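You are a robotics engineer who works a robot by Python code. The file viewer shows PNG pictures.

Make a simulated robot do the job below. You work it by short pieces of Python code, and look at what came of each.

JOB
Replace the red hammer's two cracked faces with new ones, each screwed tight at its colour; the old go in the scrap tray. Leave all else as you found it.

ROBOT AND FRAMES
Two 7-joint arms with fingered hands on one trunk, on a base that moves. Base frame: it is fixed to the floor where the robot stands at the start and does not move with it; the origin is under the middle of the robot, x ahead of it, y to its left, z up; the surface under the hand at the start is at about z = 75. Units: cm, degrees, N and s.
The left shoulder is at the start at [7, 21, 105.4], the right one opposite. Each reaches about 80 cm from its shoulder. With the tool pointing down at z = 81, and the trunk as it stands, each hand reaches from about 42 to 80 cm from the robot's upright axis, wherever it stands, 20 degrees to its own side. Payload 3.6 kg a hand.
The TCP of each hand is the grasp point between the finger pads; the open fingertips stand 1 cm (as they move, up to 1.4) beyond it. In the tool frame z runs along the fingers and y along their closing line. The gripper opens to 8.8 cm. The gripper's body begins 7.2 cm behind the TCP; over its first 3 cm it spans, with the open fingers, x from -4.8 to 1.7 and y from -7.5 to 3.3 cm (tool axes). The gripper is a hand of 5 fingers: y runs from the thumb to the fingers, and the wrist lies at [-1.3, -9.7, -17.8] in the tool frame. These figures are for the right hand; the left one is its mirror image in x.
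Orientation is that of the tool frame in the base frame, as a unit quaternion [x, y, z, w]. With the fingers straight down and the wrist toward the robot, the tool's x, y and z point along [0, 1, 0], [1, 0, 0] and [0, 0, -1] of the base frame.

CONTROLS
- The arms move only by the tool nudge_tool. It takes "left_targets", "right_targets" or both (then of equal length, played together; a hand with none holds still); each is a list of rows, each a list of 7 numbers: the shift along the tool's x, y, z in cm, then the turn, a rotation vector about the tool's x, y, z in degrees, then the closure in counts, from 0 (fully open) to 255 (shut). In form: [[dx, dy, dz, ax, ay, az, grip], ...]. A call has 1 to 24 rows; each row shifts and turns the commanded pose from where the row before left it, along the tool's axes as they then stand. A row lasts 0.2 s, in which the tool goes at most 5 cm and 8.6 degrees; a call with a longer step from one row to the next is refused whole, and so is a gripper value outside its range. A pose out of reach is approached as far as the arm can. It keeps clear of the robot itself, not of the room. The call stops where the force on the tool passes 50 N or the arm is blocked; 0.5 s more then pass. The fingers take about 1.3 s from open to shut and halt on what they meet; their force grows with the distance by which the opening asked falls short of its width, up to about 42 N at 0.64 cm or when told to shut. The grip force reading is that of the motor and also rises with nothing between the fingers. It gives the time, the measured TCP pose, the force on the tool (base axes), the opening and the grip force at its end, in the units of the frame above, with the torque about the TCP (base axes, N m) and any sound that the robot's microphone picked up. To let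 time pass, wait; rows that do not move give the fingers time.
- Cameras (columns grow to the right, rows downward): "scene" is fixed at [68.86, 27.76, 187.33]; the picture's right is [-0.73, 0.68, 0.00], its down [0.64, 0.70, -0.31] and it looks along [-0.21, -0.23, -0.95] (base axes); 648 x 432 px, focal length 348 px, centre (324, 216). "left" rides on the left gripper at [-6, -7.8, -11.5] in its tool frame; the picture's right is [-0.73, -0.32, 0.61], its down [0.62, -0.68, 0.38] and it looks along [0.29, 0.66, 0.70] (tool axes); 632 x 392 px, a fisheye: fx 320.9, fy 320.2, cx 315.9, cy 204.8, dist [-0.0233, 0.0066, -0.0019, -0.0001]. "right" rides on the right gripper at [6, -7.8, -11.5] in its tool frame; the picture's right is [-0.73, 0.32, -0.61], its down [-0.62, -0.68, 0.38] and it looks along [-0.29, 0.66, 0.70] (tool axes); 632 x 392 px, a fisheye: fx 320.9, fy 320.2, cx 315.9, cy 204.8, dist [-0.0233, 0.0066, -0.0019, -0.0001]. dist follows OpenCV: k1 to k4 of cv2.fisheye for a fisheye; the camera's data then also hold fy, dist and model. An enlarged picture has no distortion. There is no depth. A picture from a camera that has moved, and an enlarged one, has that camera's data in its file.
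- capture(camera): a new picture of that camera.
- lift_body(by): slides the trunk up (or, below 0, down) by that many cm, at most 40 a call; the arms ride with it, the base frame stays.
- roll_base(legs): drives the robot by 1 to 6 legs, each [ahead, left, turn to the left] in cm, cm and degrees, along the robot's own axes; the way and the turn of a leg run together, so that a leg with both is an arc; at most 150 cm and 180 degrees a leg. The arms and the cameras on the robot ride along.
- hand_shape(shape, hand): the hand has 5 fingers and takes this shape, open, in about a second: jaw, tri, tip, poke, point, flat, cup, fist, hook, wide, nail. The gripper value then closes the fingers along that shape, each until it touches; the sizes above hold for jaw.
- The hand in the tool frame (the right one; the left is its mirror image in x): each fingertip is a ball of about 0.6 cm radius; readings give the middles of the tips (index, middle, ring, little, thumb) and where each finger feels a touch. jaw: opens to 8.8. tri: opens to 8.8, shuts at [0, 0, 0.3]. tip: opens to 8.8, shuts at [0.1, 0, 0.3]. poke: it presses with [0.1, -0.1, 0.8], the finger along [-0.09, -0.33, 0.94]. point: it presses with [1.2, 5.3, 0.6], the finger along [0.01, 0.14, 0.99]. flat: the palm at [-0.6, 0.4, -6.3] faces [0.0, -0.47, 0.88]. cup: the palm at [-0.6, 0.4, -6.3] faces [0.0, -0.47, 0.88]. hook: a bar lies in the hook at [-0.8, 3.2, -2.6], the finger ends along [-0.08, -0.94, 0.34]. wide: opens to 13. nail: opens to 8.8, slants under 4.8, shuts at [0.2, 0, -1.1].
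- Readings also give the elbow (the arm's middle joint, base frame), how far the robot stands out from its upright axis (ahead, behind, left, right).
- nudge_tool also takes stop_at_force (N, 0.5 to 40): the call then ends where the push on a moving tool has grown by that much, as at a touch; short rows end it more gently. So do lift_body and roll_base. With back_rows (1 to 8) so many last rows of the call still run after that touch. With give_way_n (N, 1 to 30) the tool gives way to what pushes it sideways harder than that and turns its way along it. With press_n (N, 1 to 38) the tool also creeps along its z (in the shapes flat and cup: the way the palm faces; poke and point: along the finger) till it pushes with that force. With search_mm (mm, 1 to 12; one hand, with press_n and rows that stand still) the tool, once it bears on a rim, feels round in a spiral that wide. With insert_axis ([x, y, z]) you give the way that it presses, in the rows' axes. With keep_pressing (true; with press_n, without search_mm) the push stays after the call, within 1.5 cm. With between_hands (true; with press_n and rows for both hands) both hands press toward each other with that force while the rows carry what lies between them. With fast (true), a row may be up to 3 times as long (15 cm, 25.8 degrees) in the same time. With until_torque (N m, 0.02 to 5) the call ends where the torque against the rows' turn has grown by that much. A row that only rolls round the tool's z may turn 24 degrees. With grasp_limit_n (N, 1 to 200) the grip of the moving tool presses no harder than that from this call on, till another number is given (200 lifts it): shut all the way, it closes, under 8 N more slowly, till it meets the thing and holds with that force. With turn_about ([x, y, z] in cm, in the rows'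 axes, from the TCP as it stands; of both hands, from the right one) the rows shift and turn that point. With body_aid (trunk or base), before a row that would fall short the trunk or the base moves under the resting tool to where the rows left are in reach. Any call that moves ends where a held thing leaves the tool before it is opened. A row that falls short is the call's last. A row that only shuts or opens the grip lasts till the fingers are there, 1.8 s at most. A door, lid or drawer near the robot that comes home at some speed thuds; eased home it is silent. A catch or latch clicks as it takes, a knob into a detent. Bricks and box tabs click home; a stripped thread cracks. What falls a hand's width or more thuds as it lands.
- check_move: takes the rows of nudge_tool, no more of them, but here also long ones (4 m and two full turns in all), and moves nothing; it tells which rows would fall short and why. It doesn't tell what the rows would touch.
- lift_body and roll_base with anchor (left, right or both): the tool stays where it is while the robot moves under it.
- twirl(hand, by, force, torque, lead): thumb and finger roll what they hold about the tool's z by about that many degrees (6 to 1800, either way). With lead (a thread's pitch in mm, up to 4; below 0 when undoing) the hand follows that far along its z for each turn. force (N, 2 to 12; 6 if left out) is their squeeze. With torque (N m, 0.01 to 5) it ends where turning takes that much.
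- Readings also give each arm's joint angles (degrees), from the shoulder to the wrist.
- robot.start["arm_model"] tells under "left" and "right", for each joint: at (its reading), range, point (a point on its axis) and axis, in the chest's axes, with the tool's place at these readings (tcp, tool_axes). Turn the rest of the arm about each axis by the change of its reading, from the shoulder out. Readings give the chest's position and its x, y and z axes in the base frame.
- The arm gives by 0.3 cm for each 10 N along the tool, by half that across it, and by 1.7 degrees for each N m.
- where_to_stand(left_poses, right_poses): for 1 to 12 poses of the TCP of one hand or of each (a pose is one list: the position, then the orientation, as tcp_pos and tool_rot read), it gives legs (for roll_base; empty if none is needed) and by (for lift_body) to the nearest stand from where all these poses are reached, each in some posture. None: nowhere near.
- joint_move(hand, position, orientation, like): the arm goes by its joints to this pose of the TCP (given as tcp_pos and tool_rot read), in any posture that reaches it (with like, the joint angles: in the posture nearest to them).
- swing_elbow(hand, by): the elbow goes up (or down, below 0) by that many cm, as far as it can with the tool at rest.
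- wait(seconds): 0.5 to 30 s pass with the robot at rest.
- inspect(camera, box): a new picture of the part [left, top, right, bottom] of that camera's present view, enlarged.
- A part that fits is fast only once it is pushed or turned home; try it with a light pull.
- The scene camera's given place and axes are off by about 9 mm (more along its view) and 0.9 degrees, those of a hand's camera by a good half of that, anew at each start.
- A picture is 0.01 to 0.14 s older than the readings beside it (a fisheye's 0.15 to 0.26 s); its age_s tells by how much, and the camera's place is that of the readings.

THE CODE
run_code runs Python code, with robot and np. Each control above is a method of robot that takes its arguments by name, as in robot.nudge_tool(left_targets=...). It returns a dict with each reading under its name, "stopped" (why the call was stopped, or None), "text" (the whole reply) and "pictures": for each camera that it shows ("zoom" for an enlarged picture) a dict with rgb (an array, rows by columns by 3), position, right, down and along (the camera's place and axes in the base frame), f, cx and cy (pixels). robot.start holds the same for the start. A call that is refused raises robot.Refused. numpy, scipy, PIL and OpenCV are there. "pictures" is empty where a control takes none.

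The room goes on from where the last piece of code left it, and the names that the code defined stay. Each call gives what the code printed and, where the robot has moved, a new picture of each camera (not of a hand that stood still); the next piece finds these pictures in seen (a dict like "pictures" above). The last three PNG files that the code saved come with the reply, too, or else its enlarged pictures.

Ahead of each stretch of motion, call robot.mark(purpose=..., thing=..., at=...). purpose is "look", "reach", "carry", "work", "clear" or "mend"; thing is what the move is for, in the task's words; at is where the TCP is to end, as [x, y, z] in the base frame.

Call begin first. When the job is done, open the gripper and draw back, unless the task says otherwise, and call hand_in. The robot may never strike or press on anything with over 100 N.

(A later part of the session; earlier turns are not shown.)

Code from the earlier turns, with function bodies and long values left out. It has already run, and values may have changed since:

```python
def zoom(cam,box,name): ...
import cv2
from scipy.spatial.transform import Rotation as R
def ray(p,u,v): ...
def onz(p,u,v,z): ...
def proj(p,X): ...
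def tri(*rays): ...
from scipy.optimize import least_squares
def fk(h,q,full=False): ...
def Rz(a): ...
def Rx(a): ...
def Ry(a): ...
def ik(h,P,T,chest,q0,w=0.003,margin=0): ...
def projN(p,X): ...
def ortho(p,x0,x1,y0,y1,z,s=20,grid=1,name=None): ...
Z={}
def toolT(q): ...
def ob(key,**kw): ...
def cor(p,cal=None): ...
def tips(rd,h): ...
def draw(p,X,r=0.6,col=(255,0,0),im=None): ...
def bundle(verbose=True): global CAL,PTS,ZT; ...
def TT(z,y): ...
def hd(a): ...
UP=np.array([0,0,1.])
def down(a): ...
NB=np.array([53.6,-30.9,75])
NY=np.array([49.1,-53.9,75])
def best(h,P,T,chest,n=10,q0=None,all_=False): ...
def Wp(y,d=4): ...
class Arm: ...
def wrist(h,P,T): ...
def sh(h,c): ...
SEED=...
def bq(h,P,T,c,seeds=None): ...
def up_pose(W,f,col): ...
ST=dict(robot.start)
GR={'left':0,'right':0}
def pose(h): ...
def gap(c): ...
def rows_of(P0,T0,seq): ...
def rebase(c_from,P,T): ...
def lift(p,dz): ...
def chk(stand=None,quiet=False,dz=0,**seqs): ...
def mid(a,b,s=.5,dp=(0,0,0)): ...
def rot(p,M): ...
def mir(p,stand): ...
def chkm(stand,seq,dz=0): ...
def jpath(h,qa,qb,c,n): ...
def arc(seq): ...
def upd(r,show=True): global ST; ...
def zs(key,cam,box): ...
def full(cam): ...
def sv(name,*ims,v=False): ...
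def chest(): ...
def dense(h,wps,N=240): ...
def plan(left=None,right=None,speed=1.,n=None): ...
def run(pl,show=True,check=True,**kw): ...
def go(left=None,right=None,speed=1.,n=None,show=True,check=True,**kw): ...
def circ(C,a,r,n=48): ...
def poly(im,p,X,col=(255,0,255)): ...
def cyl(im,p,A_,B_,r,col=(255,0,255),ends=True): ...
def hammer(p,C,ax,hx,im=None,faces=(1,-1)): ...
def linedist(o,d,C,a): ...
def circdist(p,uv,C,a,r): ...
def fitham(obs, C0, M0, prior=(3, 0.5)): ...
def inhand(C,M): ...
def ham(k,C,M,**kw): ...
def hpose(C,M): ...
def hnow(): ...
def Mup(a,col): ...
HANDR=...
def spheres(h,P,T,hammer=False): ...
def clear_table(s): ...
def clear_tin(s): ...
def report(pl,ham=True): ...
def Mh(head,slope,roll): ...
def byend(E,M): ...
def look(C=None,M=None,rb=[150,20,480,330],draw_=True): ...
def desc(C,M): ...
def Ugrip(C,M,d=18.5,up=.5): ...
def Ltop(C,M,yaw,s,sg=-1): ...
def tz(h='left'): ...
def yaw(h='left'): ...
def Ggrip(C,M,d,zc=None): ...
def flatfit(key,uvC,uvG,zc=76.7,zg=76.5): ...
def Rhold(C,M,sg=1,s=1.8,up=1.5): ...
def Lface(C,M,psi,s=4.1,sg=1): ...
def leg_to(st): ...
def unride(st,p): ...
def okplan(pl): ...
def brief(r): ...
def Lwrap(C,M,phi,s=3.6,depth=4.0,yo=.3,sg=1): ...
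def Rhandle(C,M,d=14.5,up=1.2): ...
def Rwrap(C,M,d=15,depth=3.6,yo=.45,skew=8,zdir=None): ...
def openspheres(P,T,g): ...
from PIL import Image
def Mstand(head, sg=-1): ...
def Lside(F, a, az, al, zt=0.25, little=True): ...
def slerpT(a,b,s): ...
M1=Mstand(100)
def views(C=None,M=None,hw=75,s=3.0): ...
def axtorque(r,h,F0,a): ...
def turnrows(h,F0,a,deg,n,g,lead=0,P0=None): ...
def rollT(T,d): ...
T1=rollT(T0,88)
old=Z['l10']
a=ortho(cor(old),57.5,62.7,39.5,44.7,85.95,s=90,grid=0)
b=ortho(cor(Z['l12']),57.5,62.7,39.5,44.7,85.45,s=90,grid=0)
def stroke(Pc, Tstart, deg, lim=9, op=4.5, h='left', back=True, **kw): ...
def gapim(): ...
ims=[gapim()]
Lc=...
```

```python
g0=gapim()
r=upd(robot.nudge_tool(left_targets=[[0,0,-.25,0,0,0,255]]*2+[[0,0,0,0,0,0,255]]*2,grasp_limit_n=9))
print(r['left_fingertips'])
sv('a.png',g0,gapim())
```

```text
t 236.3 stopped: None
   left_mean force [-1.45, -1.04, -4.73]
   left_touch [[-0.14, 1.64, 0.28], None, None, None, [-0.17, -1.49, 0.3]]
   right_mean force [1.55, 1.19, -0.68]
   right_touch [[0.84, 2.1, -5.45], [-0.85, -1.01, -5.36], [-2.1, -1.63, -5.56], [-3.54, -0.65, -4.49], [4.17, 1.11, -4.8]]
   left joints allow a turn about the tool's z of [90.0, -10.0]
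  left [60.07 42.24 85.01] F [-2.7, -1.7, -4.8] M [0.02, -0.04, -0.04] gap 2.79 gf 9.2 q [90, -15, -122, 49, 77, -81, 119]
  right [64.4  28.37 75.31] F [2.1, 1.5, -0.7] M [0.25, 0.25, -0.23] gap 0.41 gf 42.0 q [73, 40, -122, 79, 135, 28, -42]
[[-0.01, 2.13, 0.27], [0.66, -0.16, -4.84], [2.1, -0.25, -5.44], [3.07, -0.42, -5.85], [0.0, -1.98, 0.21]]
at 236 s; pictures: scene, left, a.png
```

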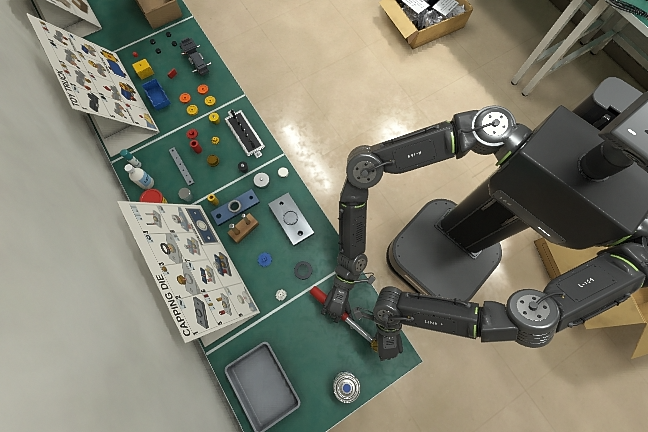

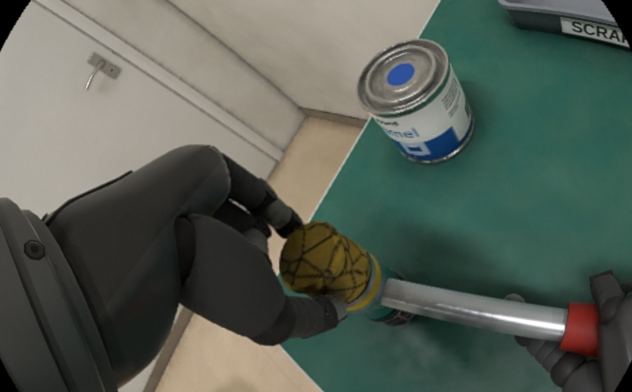

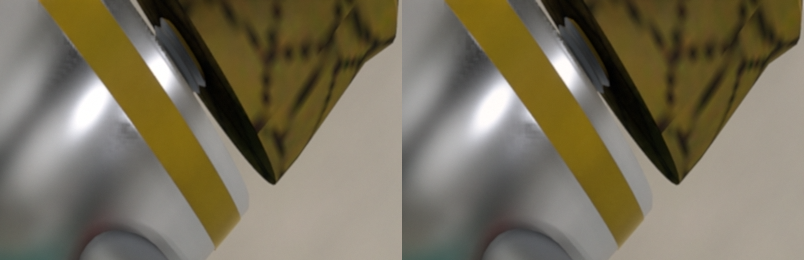

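```python
from scipy.ndimage import map_coordinates,gaussian_filter,gaussian_filter1d
DIM=dict(RH=1.7,HL=2.33,b1=1.5,b2=2.03,RS=.72)
def curves(C,M,o,D):
    hx,ax,th=M.T;out=[]
    def perp(a):
        v=o-C;v=v-a*(v@a);d=np.linalg.norm(v);v/=d;return v,np.cross(a,v),d
    v,w,d=perp(ax);al=np.arccos(D['RH']/d)
    for s in(1,-1):
        n=np.cos(al)*v+s*np.sin(al)*w
        for t in np.linspace(-2,2,13):out.append((C+ax*t+n*D['RH'],ax,'sil'))
    for sg,nm in((1,'blk'),(-1,'yel')):
        for b in('b1','b2'):
            for a in np.linspace(-al+.25,al-.25,15):
                n=np.cos(a)*v+np.sin(a)*w;out.append((C+ax*sg*D[b]+n*D['RH'],np.cross(ax,n),nm+b))
    v,w,d=perp(hx);al=np.arccos(min(D['RS']/d,.99))
    for s in(1,-1):
        n=np.cos(al)*v+s*np.sin(al)*w
        for t in np.linspace(3,9,13):out.append((C-hx*t+n*D['RS'],hx,'sh'))
    return out
def occl(p):
    S=[]
    for h in('left','right'):
        tp=tips(ST,h);S+=[[*t,.85] for t in tp]
    return np.array(S)
def autofit(keys,C0,M0,dims=False,wins=(14,8,5),show=True,ws=None):
    x=np.zeros(6+(5 if dims else 0));names=list(DIM)
    def model(x):
        D=dict(DIM)
        if dims:D={k:DIM[k]+x[6+i] for i,k in enumerate(names)}
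        return C0+x[:3],R.from_rotvec(x[3:6]).as_matrix()@M0,D
    ps={k:cor(Z[k]) for k in keys};ims={k:gaussian_filter(Z[k]['rgb'].astype(float),(1,1,0)) for k in keys}
    for win in wins:
        meas={}
        for k,p in ps.items():
            cv=curves(*model(x)[:2],p['position'],model(x)[2]);X=np.array([c[0] for c in cv]);Tg=np.array([c[1] for c in cv])
            uv=projN(p,X);t=projN(p,X+Tg*.02)-uv;t/=np.linalg.norm(t,axis=1)[:,None];n=np.stack([-t[:,1],t[:,0]],1)
            sc=p['f']/np.linalg.norm(X-p['position'],axis=1);im=ims[k];H,W=im.shape[:2];idx=[];tg=[]
            S=occl(p);axp=model(x)[1][:,1]
            for i in range(len(X)):
                w_=max(win*sc[i]/70,2.5);s=np.arange(-w_,w_+.01,.5)
                if not(w_<uv[i,0]<W-w_ and w_<uv[i,1]<H-w_):continue
                d=X[i]-p['position'];L_=np.linalg.norm(d);d/=L_;u=(S[:,:3]-p['position'])@d
                if np.any((u<L_)&(np.linalg.norm(S[:,:3]-p['position']-u[:,None]*d,axis=1)<S[:,3])):continue
                G=uv[i]+s[:,None,None]*n[i]+np.arange(-3,4)[None,:,None]*t[i]
                pr=np.stack([map_coordinates(im[...,c],[G[...,1],G[...,0]],order=1).mean(1) for c in range(3)],1)
                kind=cv[i][2]
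                if kind[:3] in('yel','blk'):
                    sg=np.sign((projN(p,X[i]+axp*.02)-uv[i])@n[i])*(1 if kind[:3]=='blk' else -1)*(1 if kind[3:]=='b1' else -1)
                    f=(pr[:,0]-pr[:,2])/(pr.sum(1)+30)*250 if kind[:3]=='yel' else -np.log(pr.sum(1)+30)*60
                    g=np.gradient(f)*sg
                else:g=np.linalg.norm(np.gradient(np.log(pr+15)*50,axis=0),axis=1)
                g2=g*np.exp(-(s/w_)**2*.7);j=g2.argmax()
                if g[j]<1.2 or j in(0,len(s)-1):continue
                a,b,c=g[j-1:j+2];dj=np.clip(.5*(a-c)/(a-2*b+c-1e-9),-1,1)
                idx.append(i);tg.append(uv[i]+(s[j]+.5*dj)*n[i])
            meas[k]=(np.array(idx,int),np.array(tg).reshape(-1,2),n,sc)
        def res(x):
            r=[]
            for k,p in ps.items():
                idx,tg,n,sc=meas[k]
                if not len(idx):continue
                X=np.array([c[0] for c in curves(*model(x)[:2],p['position'],model(x)[2])])[idx]
                r.append(((projN(p,X)-tg)*n[idx]).sum(1)/sc[idx]*(ws or {}).get(k,.4 if p['cam']=='scene' else 1))
            return np.r_[np.concatenate(r),x[:3]*.03,x[3:6]*.15,x[6:]*.05]
        so=least_squares(res,x,loss='cauchy',f_scale=.04);x=so.x
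    C,M,D=model(x)
    if show:
        print('n',{k:len(m[0]) for k,m in meas.items()},'med',np.median(np.abs(so.fun)).round(3),'C',C,'ax',M[:,1].round(3),'hx',M[:,0].round(3),{k:round(v,3) for k,v in D.items()} if dims else '')
        out=[]
        for k,p in ps.items():
            im=Z[k]['rgb'].copy();X=np.array([c[0] for c in curves(C,M,p['position'],D)])
            for u in projN(p,X):cv2.circle(im,(int(round(u[0])),int(round(u[1]))),1,(255,0,255),-1)
            for u in meas[k][1]:cv2.circle(im,(int(round(u[0])),int(round(u[1]))),3,(0,255,255),1)
            out.append(im)
        sv('fit.png',*out)
    return (C,M,D) if dims else (C,M)
zs('r9','right',[110,0,290,6]);zs('l9','left',[330,235,460,365])
C,M=hnow();M=R.from_rotvec(M[:,0]*np.radians(3)).as_matrix()@M
C,M,D=autofit(['r9','l9'],C,M,dims=True,wins=(22,14,8,5))
```

```text
n {'r9': 60, 'l9': 73} med 0.008 C [60.24 42.13 80.39] ax [-0.07  0.   -1.  ] hx [-0.14  0.99  0.01] {'RH': np.float64(1.698), 'HL': np.float64(2.33), 'b1': np.float64(1.683), 'b2': np.float64(2.26), 'RS': np.float64(0.77)}
at 236 s; pictures: fit.png
```

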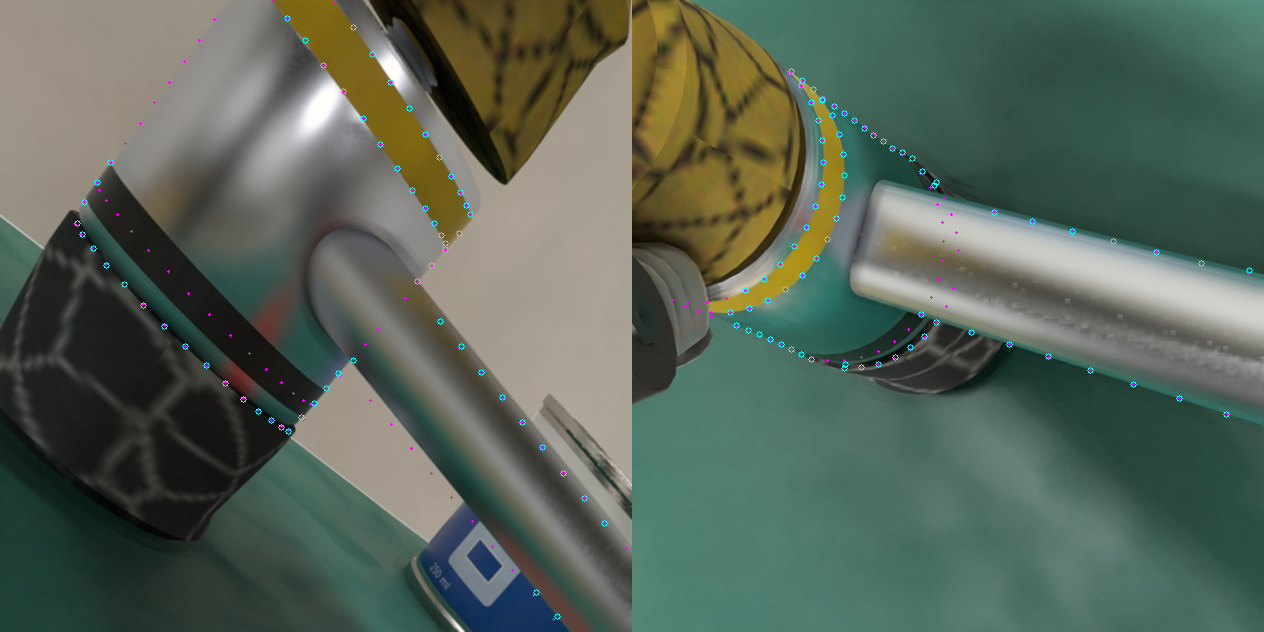

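```python
DIM.update(RH=1.68,b1=1.43,b2=2.0,RS=.75)
C0=C+UP*.25
Ca,Ma=autofit(['r9'],C0,M,wins=(14,10,6,4));ia=np.array(Image.open('fit.png'))
Cb,Mb=autofit(['l9'],C0,M,wins=(14,10,6,4));ib=np.array(Image.open('fit.png'));sv('a.png',ia,ib)
C,M,D=autofit(['r9','l9'],(Ca+Cb)/2,Ma,dims=True,wins=(10,8,5))
```

```text
n {'r9': 52} med 0.012 C [60.16 42.   80.67] ax [-0.06  0.03 -1.  ] hx [-0.1   0.99  0.04] 
n {'l9': 76} med 0.005 C [60.27 42.06 80.68] ax [-0.07 -0.01 -1.  ] hx [-0.13  0.99 -0.  ] 
n {'r9': 81, 'l9': 71} med 0.004 C [60.26 42.15 80.56] ax [-0.07  0.01 -1.  ] hx [-0.13  0.99  0.02] {'RH': np.float64(1.695), 'HL': np.float64(2.33), 'b1': np.float64(1.522), 'b2': np.float64(2.103), 'RS': np.float64(0.767)}
at 236 s; pictures: a.png, fit.png
```

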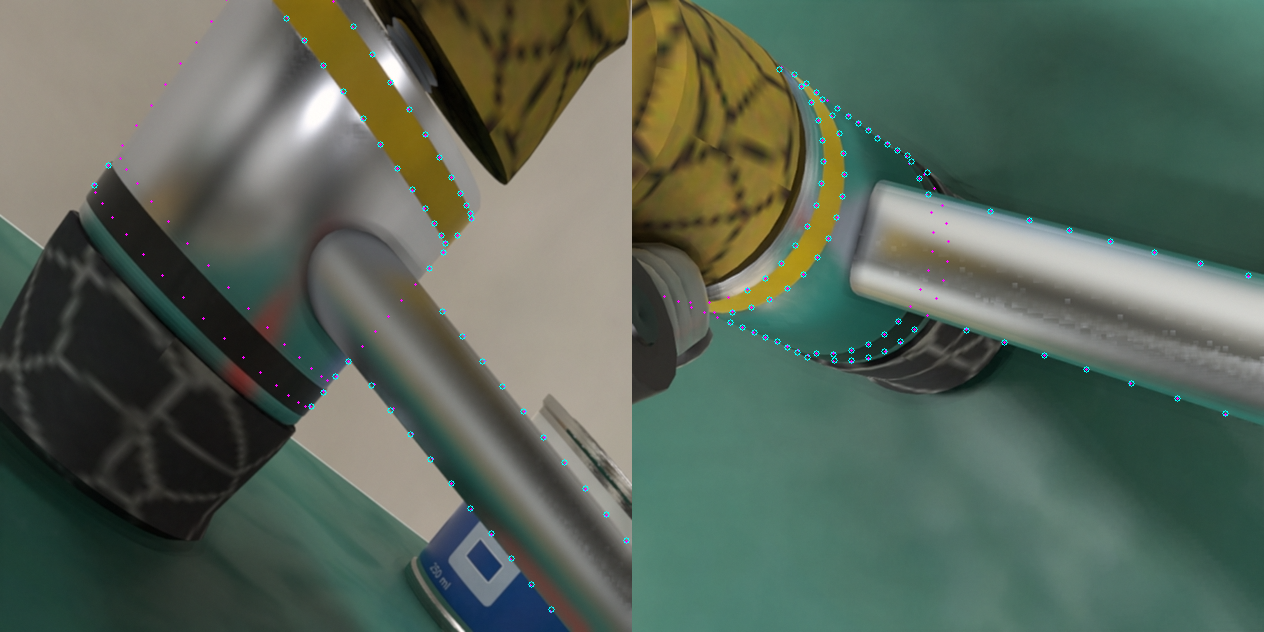

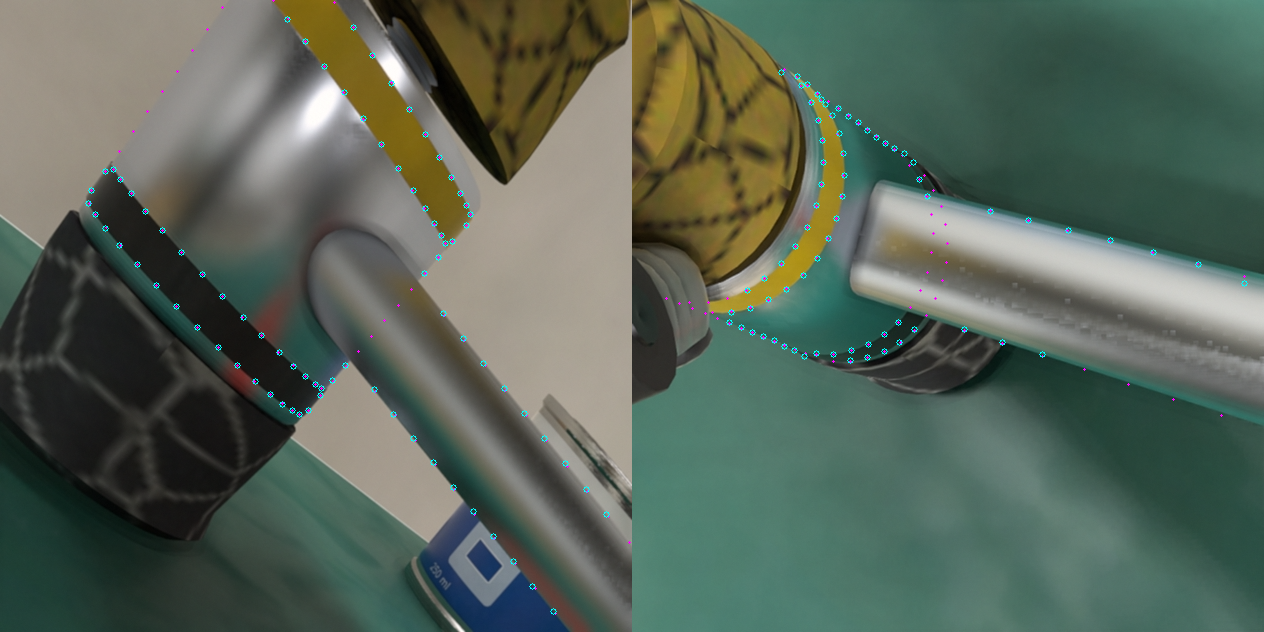

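```python
DIM.update(RH=1.697,b1=1.52,b2=2.10,RS=.765,HL=2.4)
HI=inhand(C,M);print(HI)
C1=np.array([60.1,42.1,80.1]);Rt=hpose(C1,M1);print(Rt,pose('right')[0])
print(spheres('right',*Rt)[:,2]-HANDR[:,3]-75,chk(quiet=True,right=[Rt]))
```

```text
(array([13.79,  5.39, -3.93]), array([[ 0.93,  0.1 ,  0.34],
       [ 0.34, -0.53, -0.78],
       [ 0.1 ,  0.84, -0.53]]))
(array([65.18, 28.46, 75.32]), array([[-0.5 ,  0.71,  0.5 ],
       [ 0.86,  0.47,  0.19],
       [-0.1 ,  0.53, -0.84]])) [64.4  28.37 75.31]
[-0.63  0.88  4.34  3.57  3.86  6.41  6.65  0.01  2.19  3.43  4.06  4.83  3.46] every row is in reach
at 236 s; pictures: scene
```

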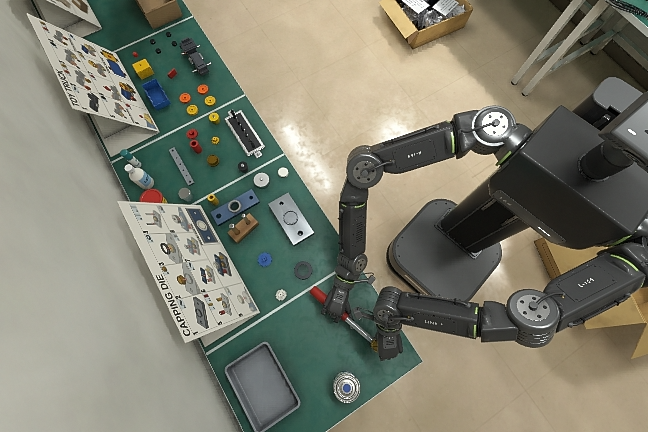

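```python
r=upd(robot.hand_shape(shape='tri',hand='left'),False);GR['left']=0
Lc=np.array([60.1,42.1,84.6])
P,T=pose('left');tw=np.degrees(np.arctan2((T.T@T1)[1,0],(T.T@T1)[0,0]));print(tw)
n=6;g=gap(4.6)
seqL=[(Lc,T1@Rz(-tw+6),g//2)]+[(Lc,T1@Rz((-tw+6)*(1-(k+1)/n)),g) for k in range(n)]
seqR=[(*mid(pose('right'),Rt,min(1,(k+1)/4))[:2],255) for k in range(n+1)]
r=run({'left':seqL,'right':seqR})
zs('r9','right',[110,0,290,6]);zs('l9','left',[310,225,440,355])
C,M=autofit(['r9','l9'],*hnow(),wins=(14,10,6,4));print('face',C-M[:,1]*4.2,'tips',tips(ST,'left')[[0,1,4]])
```

```text
137.47112476078036
t 239.7 stopped: None
   right_touch [[0.92, 1.99, -5.48], [-0.93, -0.95, -5.28], [-2.2, -1.63, -5.49], [-3.59, -0.64, -4.47], [4.05, 1.08, -4.79]]
   left joints allow a turn about the tool's z of [10.0, -30.0]
   right joints allow a turn about the tool's z of [40.0, -290.0]
  left [60.24 42.2  83.72] F [-0.4, 0.4, -0.1] M [0.0, 0.01, 0.04] gap 4.63 gf 0.1 q [76, 6, -90, 46, 113, -57, -60]
  right [65.33 28.55 75.17] F [0.2, -0.5, -2.1] M [0.03, -0.1, 0.09] gap 0.4 gf 42.6 q [71, 40, -119, 76, 123, 26, -35]
n {'r9': 78, 'l9': 70} med 0.017 C [60.07 41.92 80.39] ax [-0.    0.03 -1.  ] hx [-0.17  0.98  0.03] 
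face [60.07 41.81 84.59] tips [[59.93 39.23 83.45]
 [61.27 39.42 83.39]
 [59.82 45.07 83.47]]
at 240 s; pictures: scene, right, left, fit.png
```

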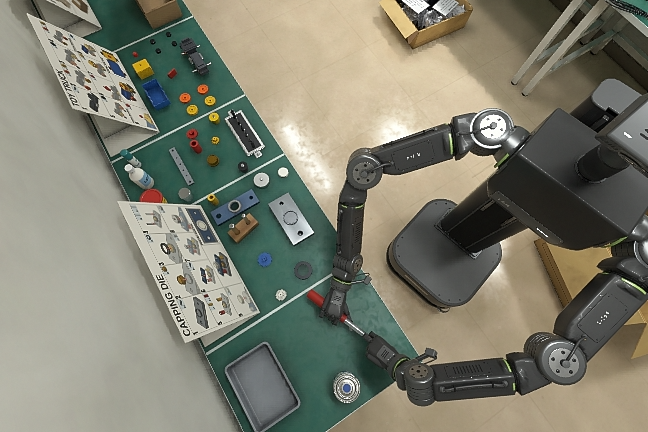

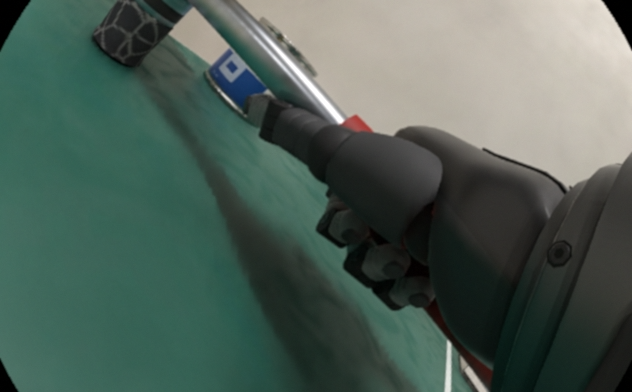

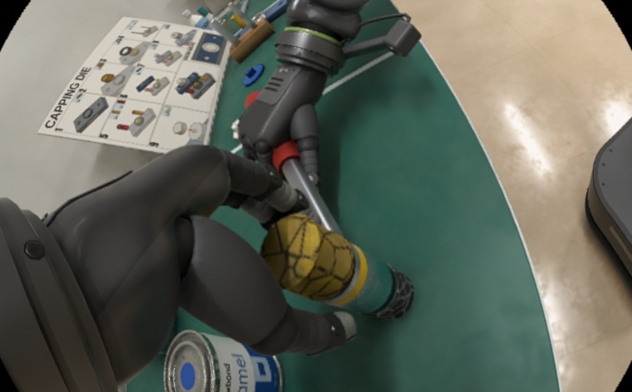

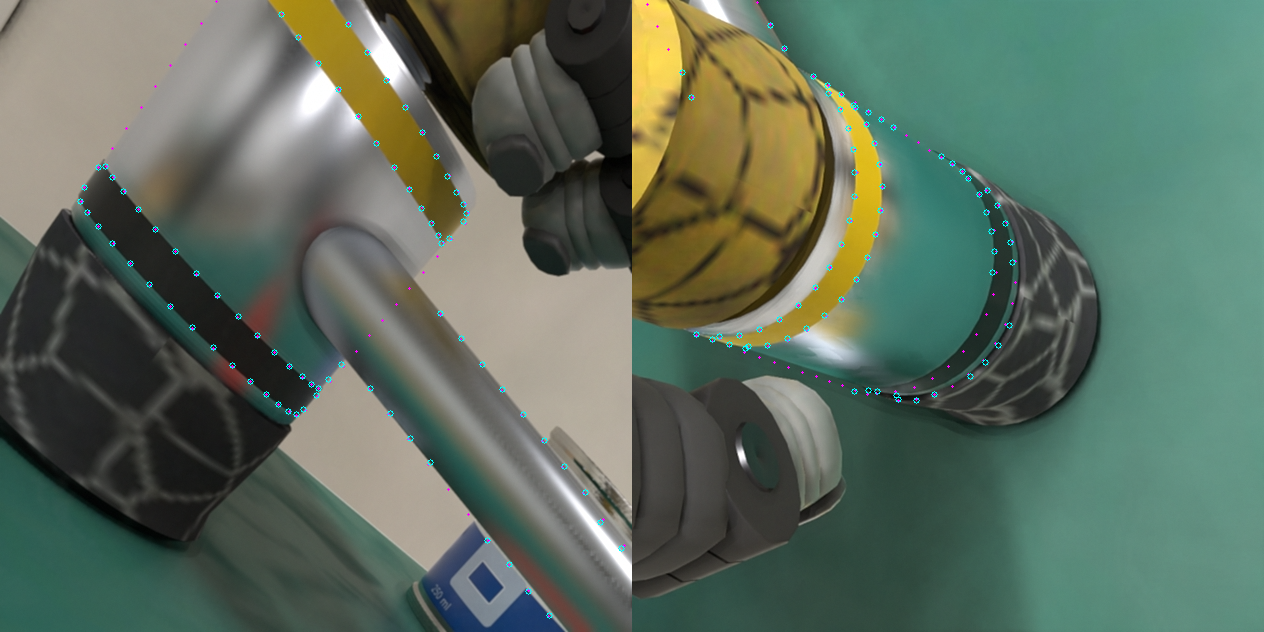

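```python
print(P,rows_of(P,T,seqL)[0],pose('left'),ST['chest position'])
print(np.degrees(R.from_matrix(T1.T@pose('left')[1]).as_rotvec()))
Ca,Ma=autofit(['r9'],C,M,wins=(8,5,4));Cb,Mb=autofit(['l9'],C+[0,0,-.1],M,wins=(12,8,5,4))
```

```text
[59.82 42.14 86.01] [-0.2590678866694289, 0.12382175471460352, 1.4091316486248058, 0.24038299093916524, -0.33643912884251453, 6.000202455598515, 61] (array([60.24, 42.2 , 83.72]), array([[ 0.99,  0.12, -0.01],
       [ 0.12, -0.99, -0.01],
       [-0.01,  0.01, -1.  ]])) [0.53, 41.67, 114.79]
[-0.32 -0.48 -0.11]
n {'r9': 81} med 0.004 C [60.11 42.04 80.37] ax [-0.01  0.01 -1.  ] hx [-0.18  0.98  0.01] 
n {'l9': 78} med 0.003 C [60.12 41.82 80.29] ax [-0.01  0.01 -1.  ] hx [-0.17  0.99  0.01]
at 240 s; pictures: fit.png
```

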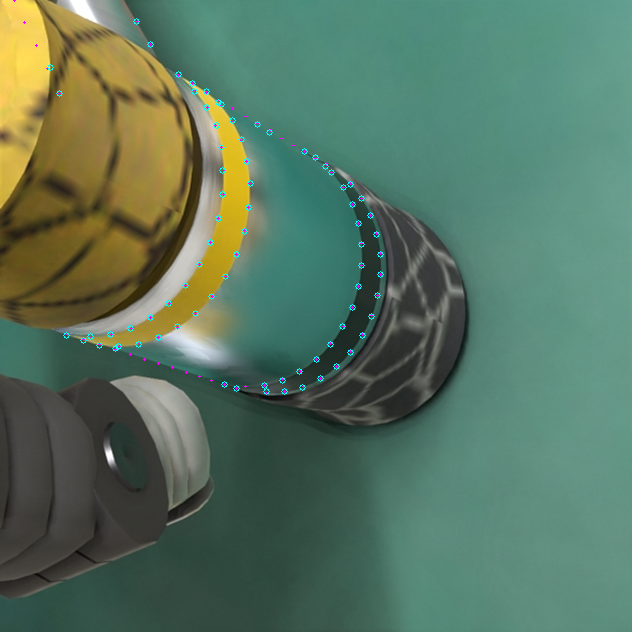

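```python
def facegap(show=False,sg=-1):
    zs('r9','right',[110,0,290,6]);C,M=autofit(['r9'],*hnow(),wins=(12,8,5),show=False)
    global HI
    HI=inhand(C,M)
    p=cor(Z['r9']);a=sg*M[:,1];v=p['position']-C;v-=a*(v@a);v/=np.linalg.norm(v);w=np.cross(a,v);im=gaussian_filter(Z['r9']['rgb'].astype(float),(1,1,0));s=np.arange(2.3,3.8,.01);P_=[]
    for an in np.linspace(-1.1,1.1,23):
        X=C+np.outer(s,a)+(np.cos(an)*v+np.sin(an)*w)*1.75;uv=projN(p,X)
        if uv[:,1].min()<1:continue
        pr=np.stack([map_coordinates(im[...,c],[uv[:,1],uv[:,0]],order=1) for c in range(3)],1);P_.append(pr[:,0]-pr[:,2])
    f=np.median(P_,0);j=np.argmax(np.gradient(gaussian_filter1d(f,2))[10:])+10
    print('   gap %.2f'%(s[j]-2.4),len(P_),'C',C,'ax',M[:,1].round(3));return s[j]-2.4
facegap()
Lc=np.array([60.13,41.95,84.7])
P,T=pose('left');r=upd(robot.nudge_tool(left_targets=rows_of(P,T,[(Lc,T1,gap(4.6))])),False);print(pose('left')[0])
ims=[gapim()]
for k in range(3):
    r=stroke(Lc,T1,-138,back=k>0);Lc=Lc+[0,0,.05]
    g=facegap();ims.append(gapim())
    if r['stopped'] or g>.68:break
while len(ims)<4:ims.append(ims[-1]*0)
sv('a.png',np.hstack(ims[:2]),np.hstack(ims[2:]),v=True)
```

```text
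gap -0.00 10 C [60.12 42.05 80.39] ax [ 0.01  0.04 -1.  ]
[60.25 41.96 84.56]
t 243.4 None P [60.23, 41.94, 84.6] F [-1.7, 0.4, -1.6] M [0.0, 0.02, -0.03] gap 2.74 9.1 tips [[-0.86, 1.95, 0.32], [0.07, -2.18, 0.17]] R [-0.3, -0.7, -3.6] [65.37, 28.56, 75.14] []
   gap 0.51 9 C [60.25 42.01 80.41] ax [-0.01  0.02 -1.  ]
t 249.3 None P [60.13, 41.94, 84.92] F [1.3, 0.0, -0.5] M [-0.01, 0.01, 0.01] gap 2.69 8.7 tips [[-0.76, 1.72, 0.38], [0.0, -2.28, 0.23]] R [0.3, 1.0, -2.0] [65.33, 28.58, 75.13] []
   gap 0.52 9 C [60.13 41.94 80.34] ax [ 0.01  0.02 -1.  ]
t 255.4 None P [60.01, 42.0, 84.69] F [1.0, 0.7, 0.4] M [0.05, 0.01, 0.0] gap 2.55 8.6 tips [[-0.75, 1.8, 0.43], [-0.05, -2.22, 0.28]] R [-0.1, -1.2, -2.4] [65.36, 28.53, 75.17] []
   gap 0.54 9 C [60.11 41.94 80.25] ax [ 0.    0.01 -1.  ]
at 255 s; pictures: scene, left, a.png
```

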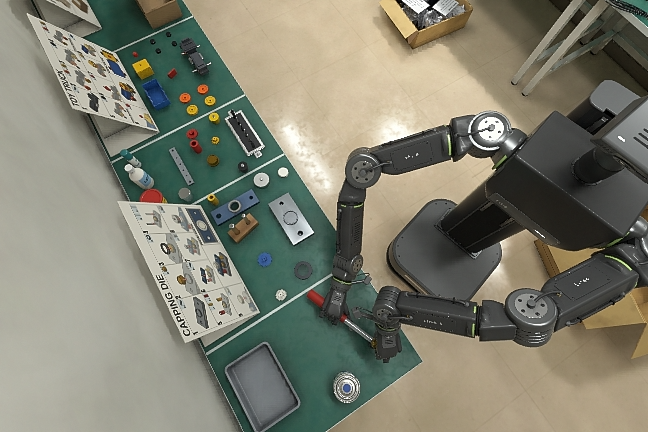

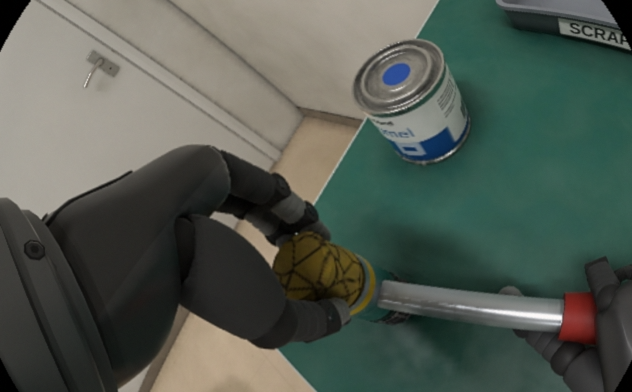

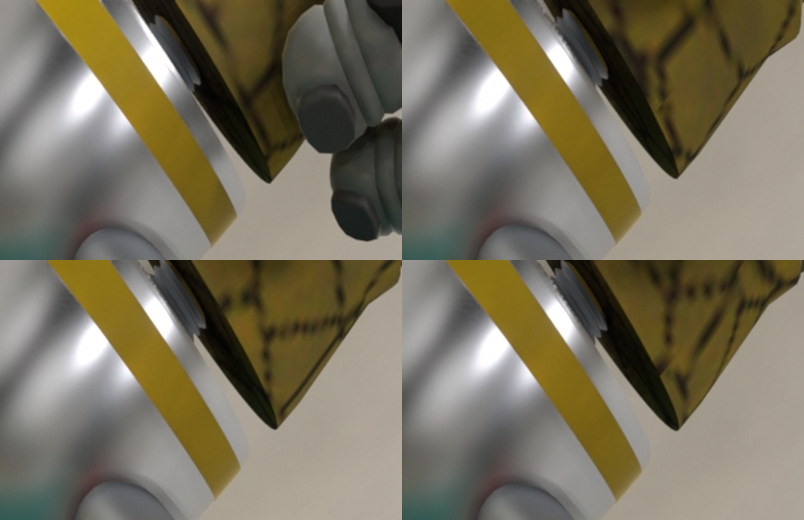

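```python
g0=gapim()
r=upd(robot.nudge_tool(left_targets=[[0,0,-.2,0,0,0,255]]*3+[[0,0,-.4,0,0,0,255]]*2,grasp_limit_n=9,stop_at_force=2.5))
print(r['left_fingertips'])
sv('a.png',g0,gapim())
```

```text
t 257.1 stopped: None
   left_touch [[-0.69, 1.52, 0.44], [0.59, 1.49, 0.32], None, None, [0.0, -1.84, 0.41]]
   right_touch [[0.94, 2.03, -5.47], [-0.91, -1.07, -5.27], [-2.18, -1.57, -5.63], [-3.5, -0.72, -4.46], [4.07, 1.1, -4.9]]
   left joints allow a turn about the tool's z of [90.0, -10.0]
  left [60.09 41.96 86.15] F [-1.5, 0.0, -0.8] M [-0.03, 0.02, -0.03] gap 2.53 gf 8.5 q [95, -15, -125, 51, 83, -82, 120]
  right [65.35 28.56 75.16] F [0.1, 0.1, -2.5] M [0.07, -0.03, 0.03] gap 0.4 gf 41.8 q [72, 41, -118, 77, 126, 26, -38]
[[-0.75, 1.8, 0.43], [0.84, 1.93, 0.35], [2.03, -0.42, -5.53], [3.14, -0.5, -5.84], [-0.04, -2.17, 0.28]]
at 257 s; pictures: scene, left, a.png
```

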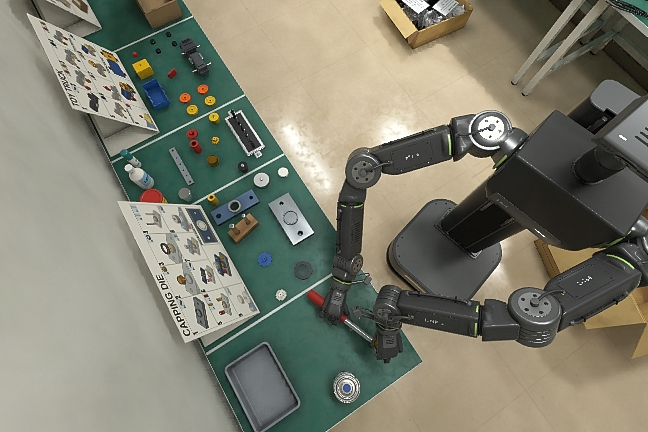

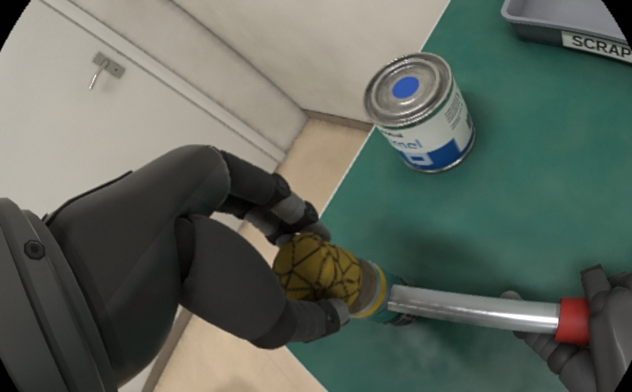

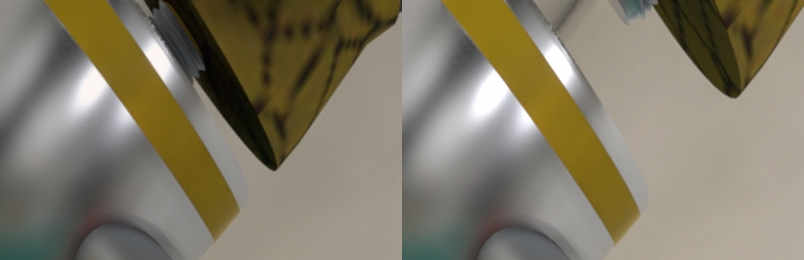

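```python
zs('l9','left',[300,230,430,360]);sv('a.png',Z['l9']['rgb'],zs('r9','right',[110,0,290,6]))
zs('s7','scene',[150,90,330,210]);sv('b.png',ortho(cor(Z['s7']),30,80,-75,-15,76.5,s=16,grid=5))
S=full('scene');sv('c.png',ortho(cor(S),25,115,-80,65,76.5,s=8,grid=10))
print(NB,NY)
```

```text
[ 53.6 -30.9  75. ] [ 49.1 -53.9  75. ]
at 257 s; pictures: a.png, b.png, c.png
```

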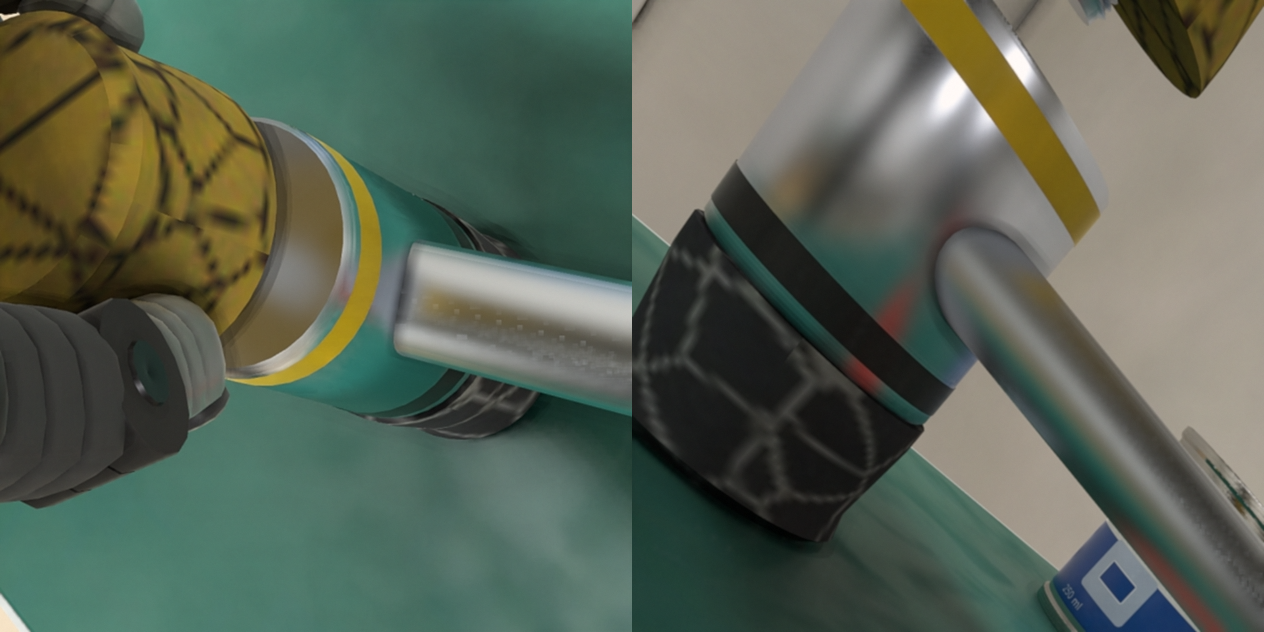

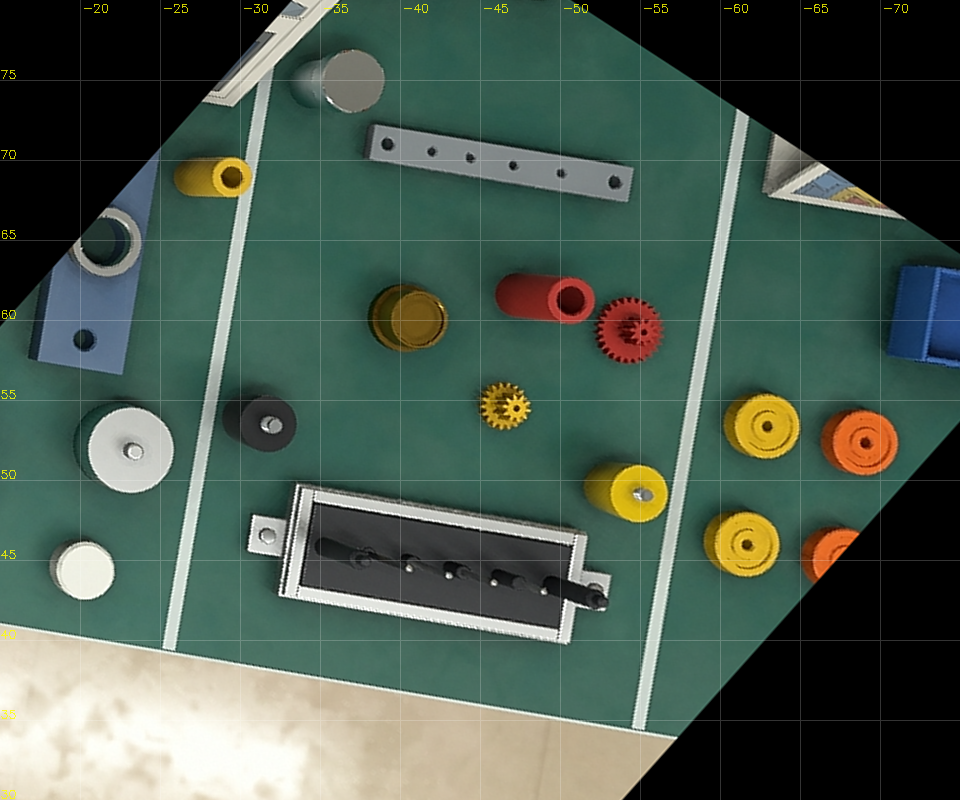

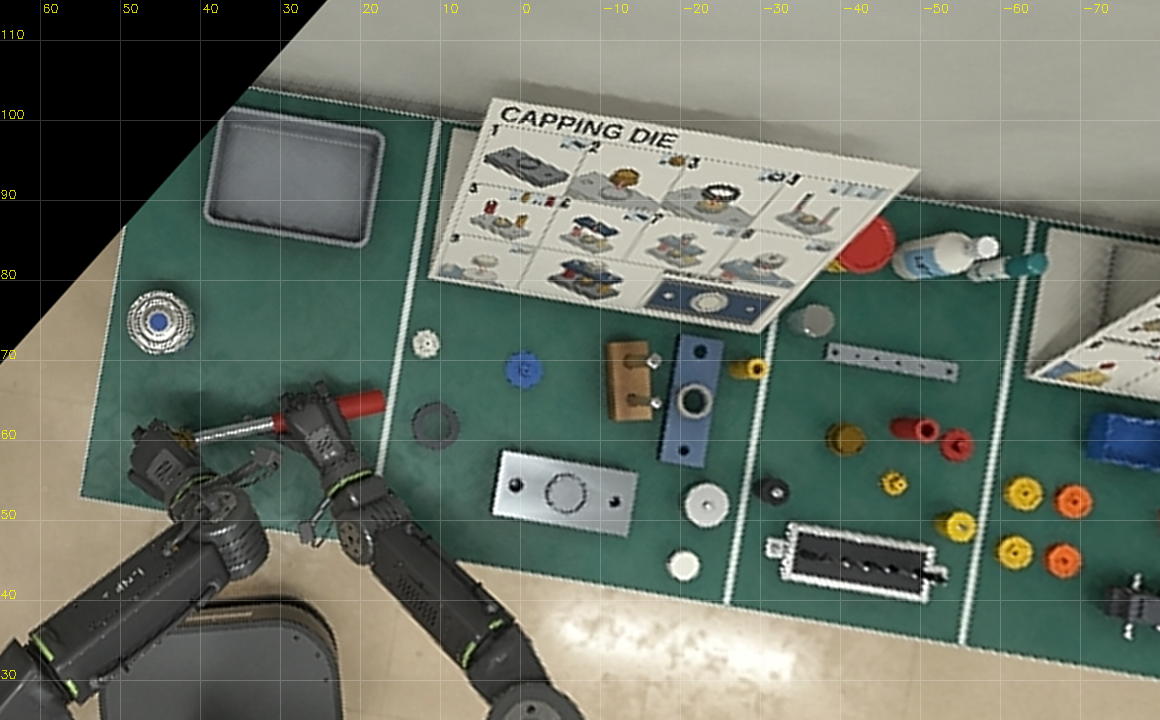

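```python
p=cor(S)
for nm,uv,z in[('box near corner',(413,48),0),('box near corner',(413,38),18),('box right',(473,10),18),('box right',(465,27),0),('box left',(380,3),18),('leg',(515,82),0),('leg',(522,94),0),('box2',(542,255),20),('box2',(575,325),20),('box2',(648,195),20)]:print(nm,onz(p,*uv,z).round(0))
sv('a.png',ortho(p,-90,70,-130,90,0,s=5,grid=10))
def cst(st,z=None):return (st[0],st[1],chest()[2] if z is None else z,st[2])
sL=SEED['left']+[ST['left_joint angles']]
for st in[(12,22,-10),(13,28,-10),(11,15,-5),(13,25,-18)]:
    for tl in(30,45):
        h=hd(-18);T=TT(-UP*np.cos(np.radians(tl))+h*np.sin(np.radians(tl)),h)
        print(st,tl,[bq('left',np.array([90.5,31,78.2]),T,cst(st,z),sL)[:1] for z in(114,108)])
```

```text
box near corner [-97. -66.   0.]
box near corner [-87. -62.  18.]
box right [-132.  -52.   18.]
box right [-137.  -54.    0.]
box left [-91. -96.  18.]
leg [-126.   -2.    0.]
leg [-122.    7.    0.]
box2 [-34.  75.  20.]
box2 [-19. 105.  20.]
box2 [-101.   92.   20.]
(12, 22, -10) 30 [[(39, [60, 24, -77, 41, -1, -8, 76], [49.0, 47.0, 100.0])], [(53, [67, 32, -84, 55, 14, -17, 68], [50.0, 51.0, 97.0])]]
(12, 22, -10) 45 [[(11, [53, 22, -70, 37, -95, -17, 161], [48.0, 46.0, 97.0])], [(51, [49, 28, -55, 55, -48, -11, 104], [47.0, 50.0, 91.0])]]
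(13, 28, -10) 30 [[(40, [60, 19, -79, 42, -6, -15, 82], [50.0, 50.0, 100.0])], [(49, [67, 26, -84, 56, 9, -23, 73], [51.0, 54.0, 97.0])]]
(13, 28, -10) 45 [[(33, [50, 16, -61, 39, -83, -17, 139], [48.0, 49.0, 96.0])], [(48, [54, 25, -67, 56, -42, -21, 106], [49.0, 54.0, 92.0])]]
(11, 15, -5) 30 [[], [(38, [74, 26, -100, 40, 39, -2, 55], [48.0, 44.0, 100.0])]]
(11, 15, -5) 45 [[], [(38, [50, 20, -39, 40, -35, 6, 76], [44.0, 42.0, 91.0])]]
(13, 25, -18) 30 [[(57, [56, 38, -77, 59, -9, -19, 89], [52.0, 52.0, 100.0])], [(56, [64, 44, -82, 69, 5, -25, 80], [53.0, 55.0, 98.0])]]
(13, 25, -18) 45 [[(44, [43, 34, -59, 56, -67, -20, 128], [49.0, 51.0, 95.0])], [(56, [49, 42, -67, 69, -40, -25, 110], [50.0, 55.0, 93.0])]]
at 257 s; pictures: a.png
```

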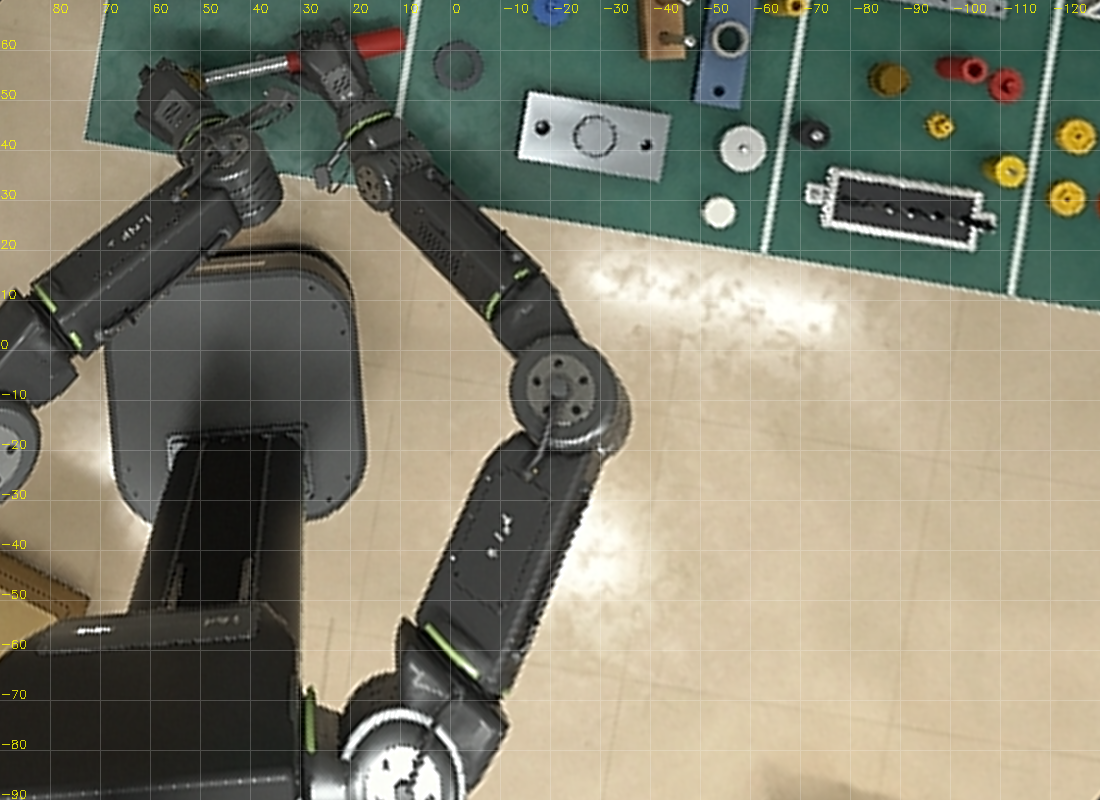

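```python
qR=ST['right_joint angles'];c=chest()
def rf(x,y,z,st=None):
    st=ST['robot x, y, heading'] if st is None else st
    return Rz(st[2])@[x,y,0]+[st[0],st[1],z]
for Cc in[(50,-8,93),(53,-8,93),(48,-5,95)]:
  for head,el,ro in[(100,0,0),(110,0,0),(105,15,0),(100,15,-20),(90,20,-30),(100,0,-25)]:
    Mc=Mstand(head);Mc=R.from_rotvec(np.cross(Mc[:,0],UP)*np.radians(el)).as_matrix()@Mc@Rx(ro)
    Rc=hpose(rf(*Cc),Mc);print(Cc,head,el,ro,Rc[0].round(0),Rc[1][:,2].round(2),bq('right',*Rc,c,[qR]),chk(quiet=True,right=[Rc])[:60])
```

```text
(50, -8, 93) 100 0 0 [55. 24. 88.] [ 0.49  0.19 -0.85] [(8, [93, 68, -125, 119, 156, 30, -74], [25.0, -5.0, 113.0])] every row is in reach
(50, -8, 93) 110 0 0 [58. 25. 88.] [ 0.45  0.27 -0.85] [(24, [91, 65, -122, 109, 140, 15, -61], [26.0, -4.0, 113.0])] every row is in reach
(50, -8, 93) 105 15 0 [56. 26. 85.] [ 0.42  0.44 -0.79] [(37, [62, 66, -97, 107, 120, 17, -38], [24.0, -4.0, 107.0])] every row is in reach
(50, -8, 93) 100 15 -20 [57. 26. 86.] [ 0.72  0.39 -0.57] [(37, [44, 63, -84, 107, 106, 40, -39], [23.0, -4.0, 102.0])] every row is in reach
(50, -8, 93) 90 20 -30 [55. 26. 85.] [ 0.87  0.26 -0.41] [(30, [17, 54, -59, 107, 98, 51, -48], [18.0, -1.0, 95.0])] every row is in reach
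(50, -8, 93) 100 0 -25 [57. 25. 90.] [ 0.8   0.25 -0.55] [(31, [51, 68, -88, 113, 112, 39, -58], [23.0, -5.0, 105.0])] every row is in reach
(53, -8, 93) 100 0 0 [58. 25. 88.] [ 0.49  0.19 -0.85] [(9, [95, 63, -127, 112, 155, 27, -69], [27.0, -4.0, 114.0])] every row is in reach
(53, -8, 93) 110 0 0 [61. 26. 88.] [ 0.45  0.27 -0.85] [(27, [90, 61, -120, 102, 135, 12, -54], [28.0, -3.0, 113.0])] every row is in reach
(53, -8, 93) 105 15 0 [59. 27. 85.] [ 0.42  0.44 -0.79] [(44, [63, 62, -96, 100, 116, 14, -33], [26.0, -3.0, 106.0])] every row is in reach
(53, -8, 93) 100 15 -20 [60. 26. 86.] [ 0.72  0.39 -0.57] [(43, [46, 60, -84, 101, 105, 37, -37], [24.0, -3.0, 102.0])] every row is in reach
(53, -8, 93) 90 20 -30 [58. 26. 85.] [ 0.87  0.26 -0.41] [(32, [23, 51, -62, 101, 100, 49, -46], [20.0, -0.0, 95.0])] every row is in reach
(53, -8, 93) 100 0 -25 [60. 25. 90.] [ 0.8   0.25 -0.55] [(37, [54, 64, -88, 107, 112, 36, -56], [24.0, -4.0, 105.0])] every row is in reach
(48, -5, 95) 100 0 0 [53. 27. 90.] [ 0.49  0.19 -0.85] [(2, [98, 66, -130, 126, 162, 37, -78], [26.0, -5.0, 114.0])] every row is in reach
(48, -5, 95) 110 0 0 [55. 28. 90.] [ 0.45  0.27 -0.85] [(13, [100, 63, -131, 117, 151, 22, -68], [27.0, -4.0, 115.0])] every row is in reach
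(48, -5, 95) 105 15 0 [54. 29. 87.] [ 0.42  0.44 -0.79] [(28, [71, 66, -106, 115, 136, 23, -52], [25.0, -4.0, 109.0])] every row is in reach
(48, -5, 95) 100 15 -20 [54. 29. 88.] [ 0.72  0.39 -0.57] [(29, [44, 63, -84, 115, 114, 43, -51], [23.0, -4.0, 103.0])] every row is in reach
(48, -5, 95) 90 20 -30 [53. 28. 87.] [ 0.87  0.26 -0.41] [(30, [13, 52, -55, 114, 102, 51, -58], [17.0, -1.0, 94.0])] every row is in reach
(48, -5, 95) 100 0 -25 [55. 27. 92.] [ 0.8   0.25 -0.55] [(23, [52, 68, -89, 121, 121, 43, -69], [23.0, -5.0, 105.0])] every row is in reach
at 257 s; pictures: scene
```

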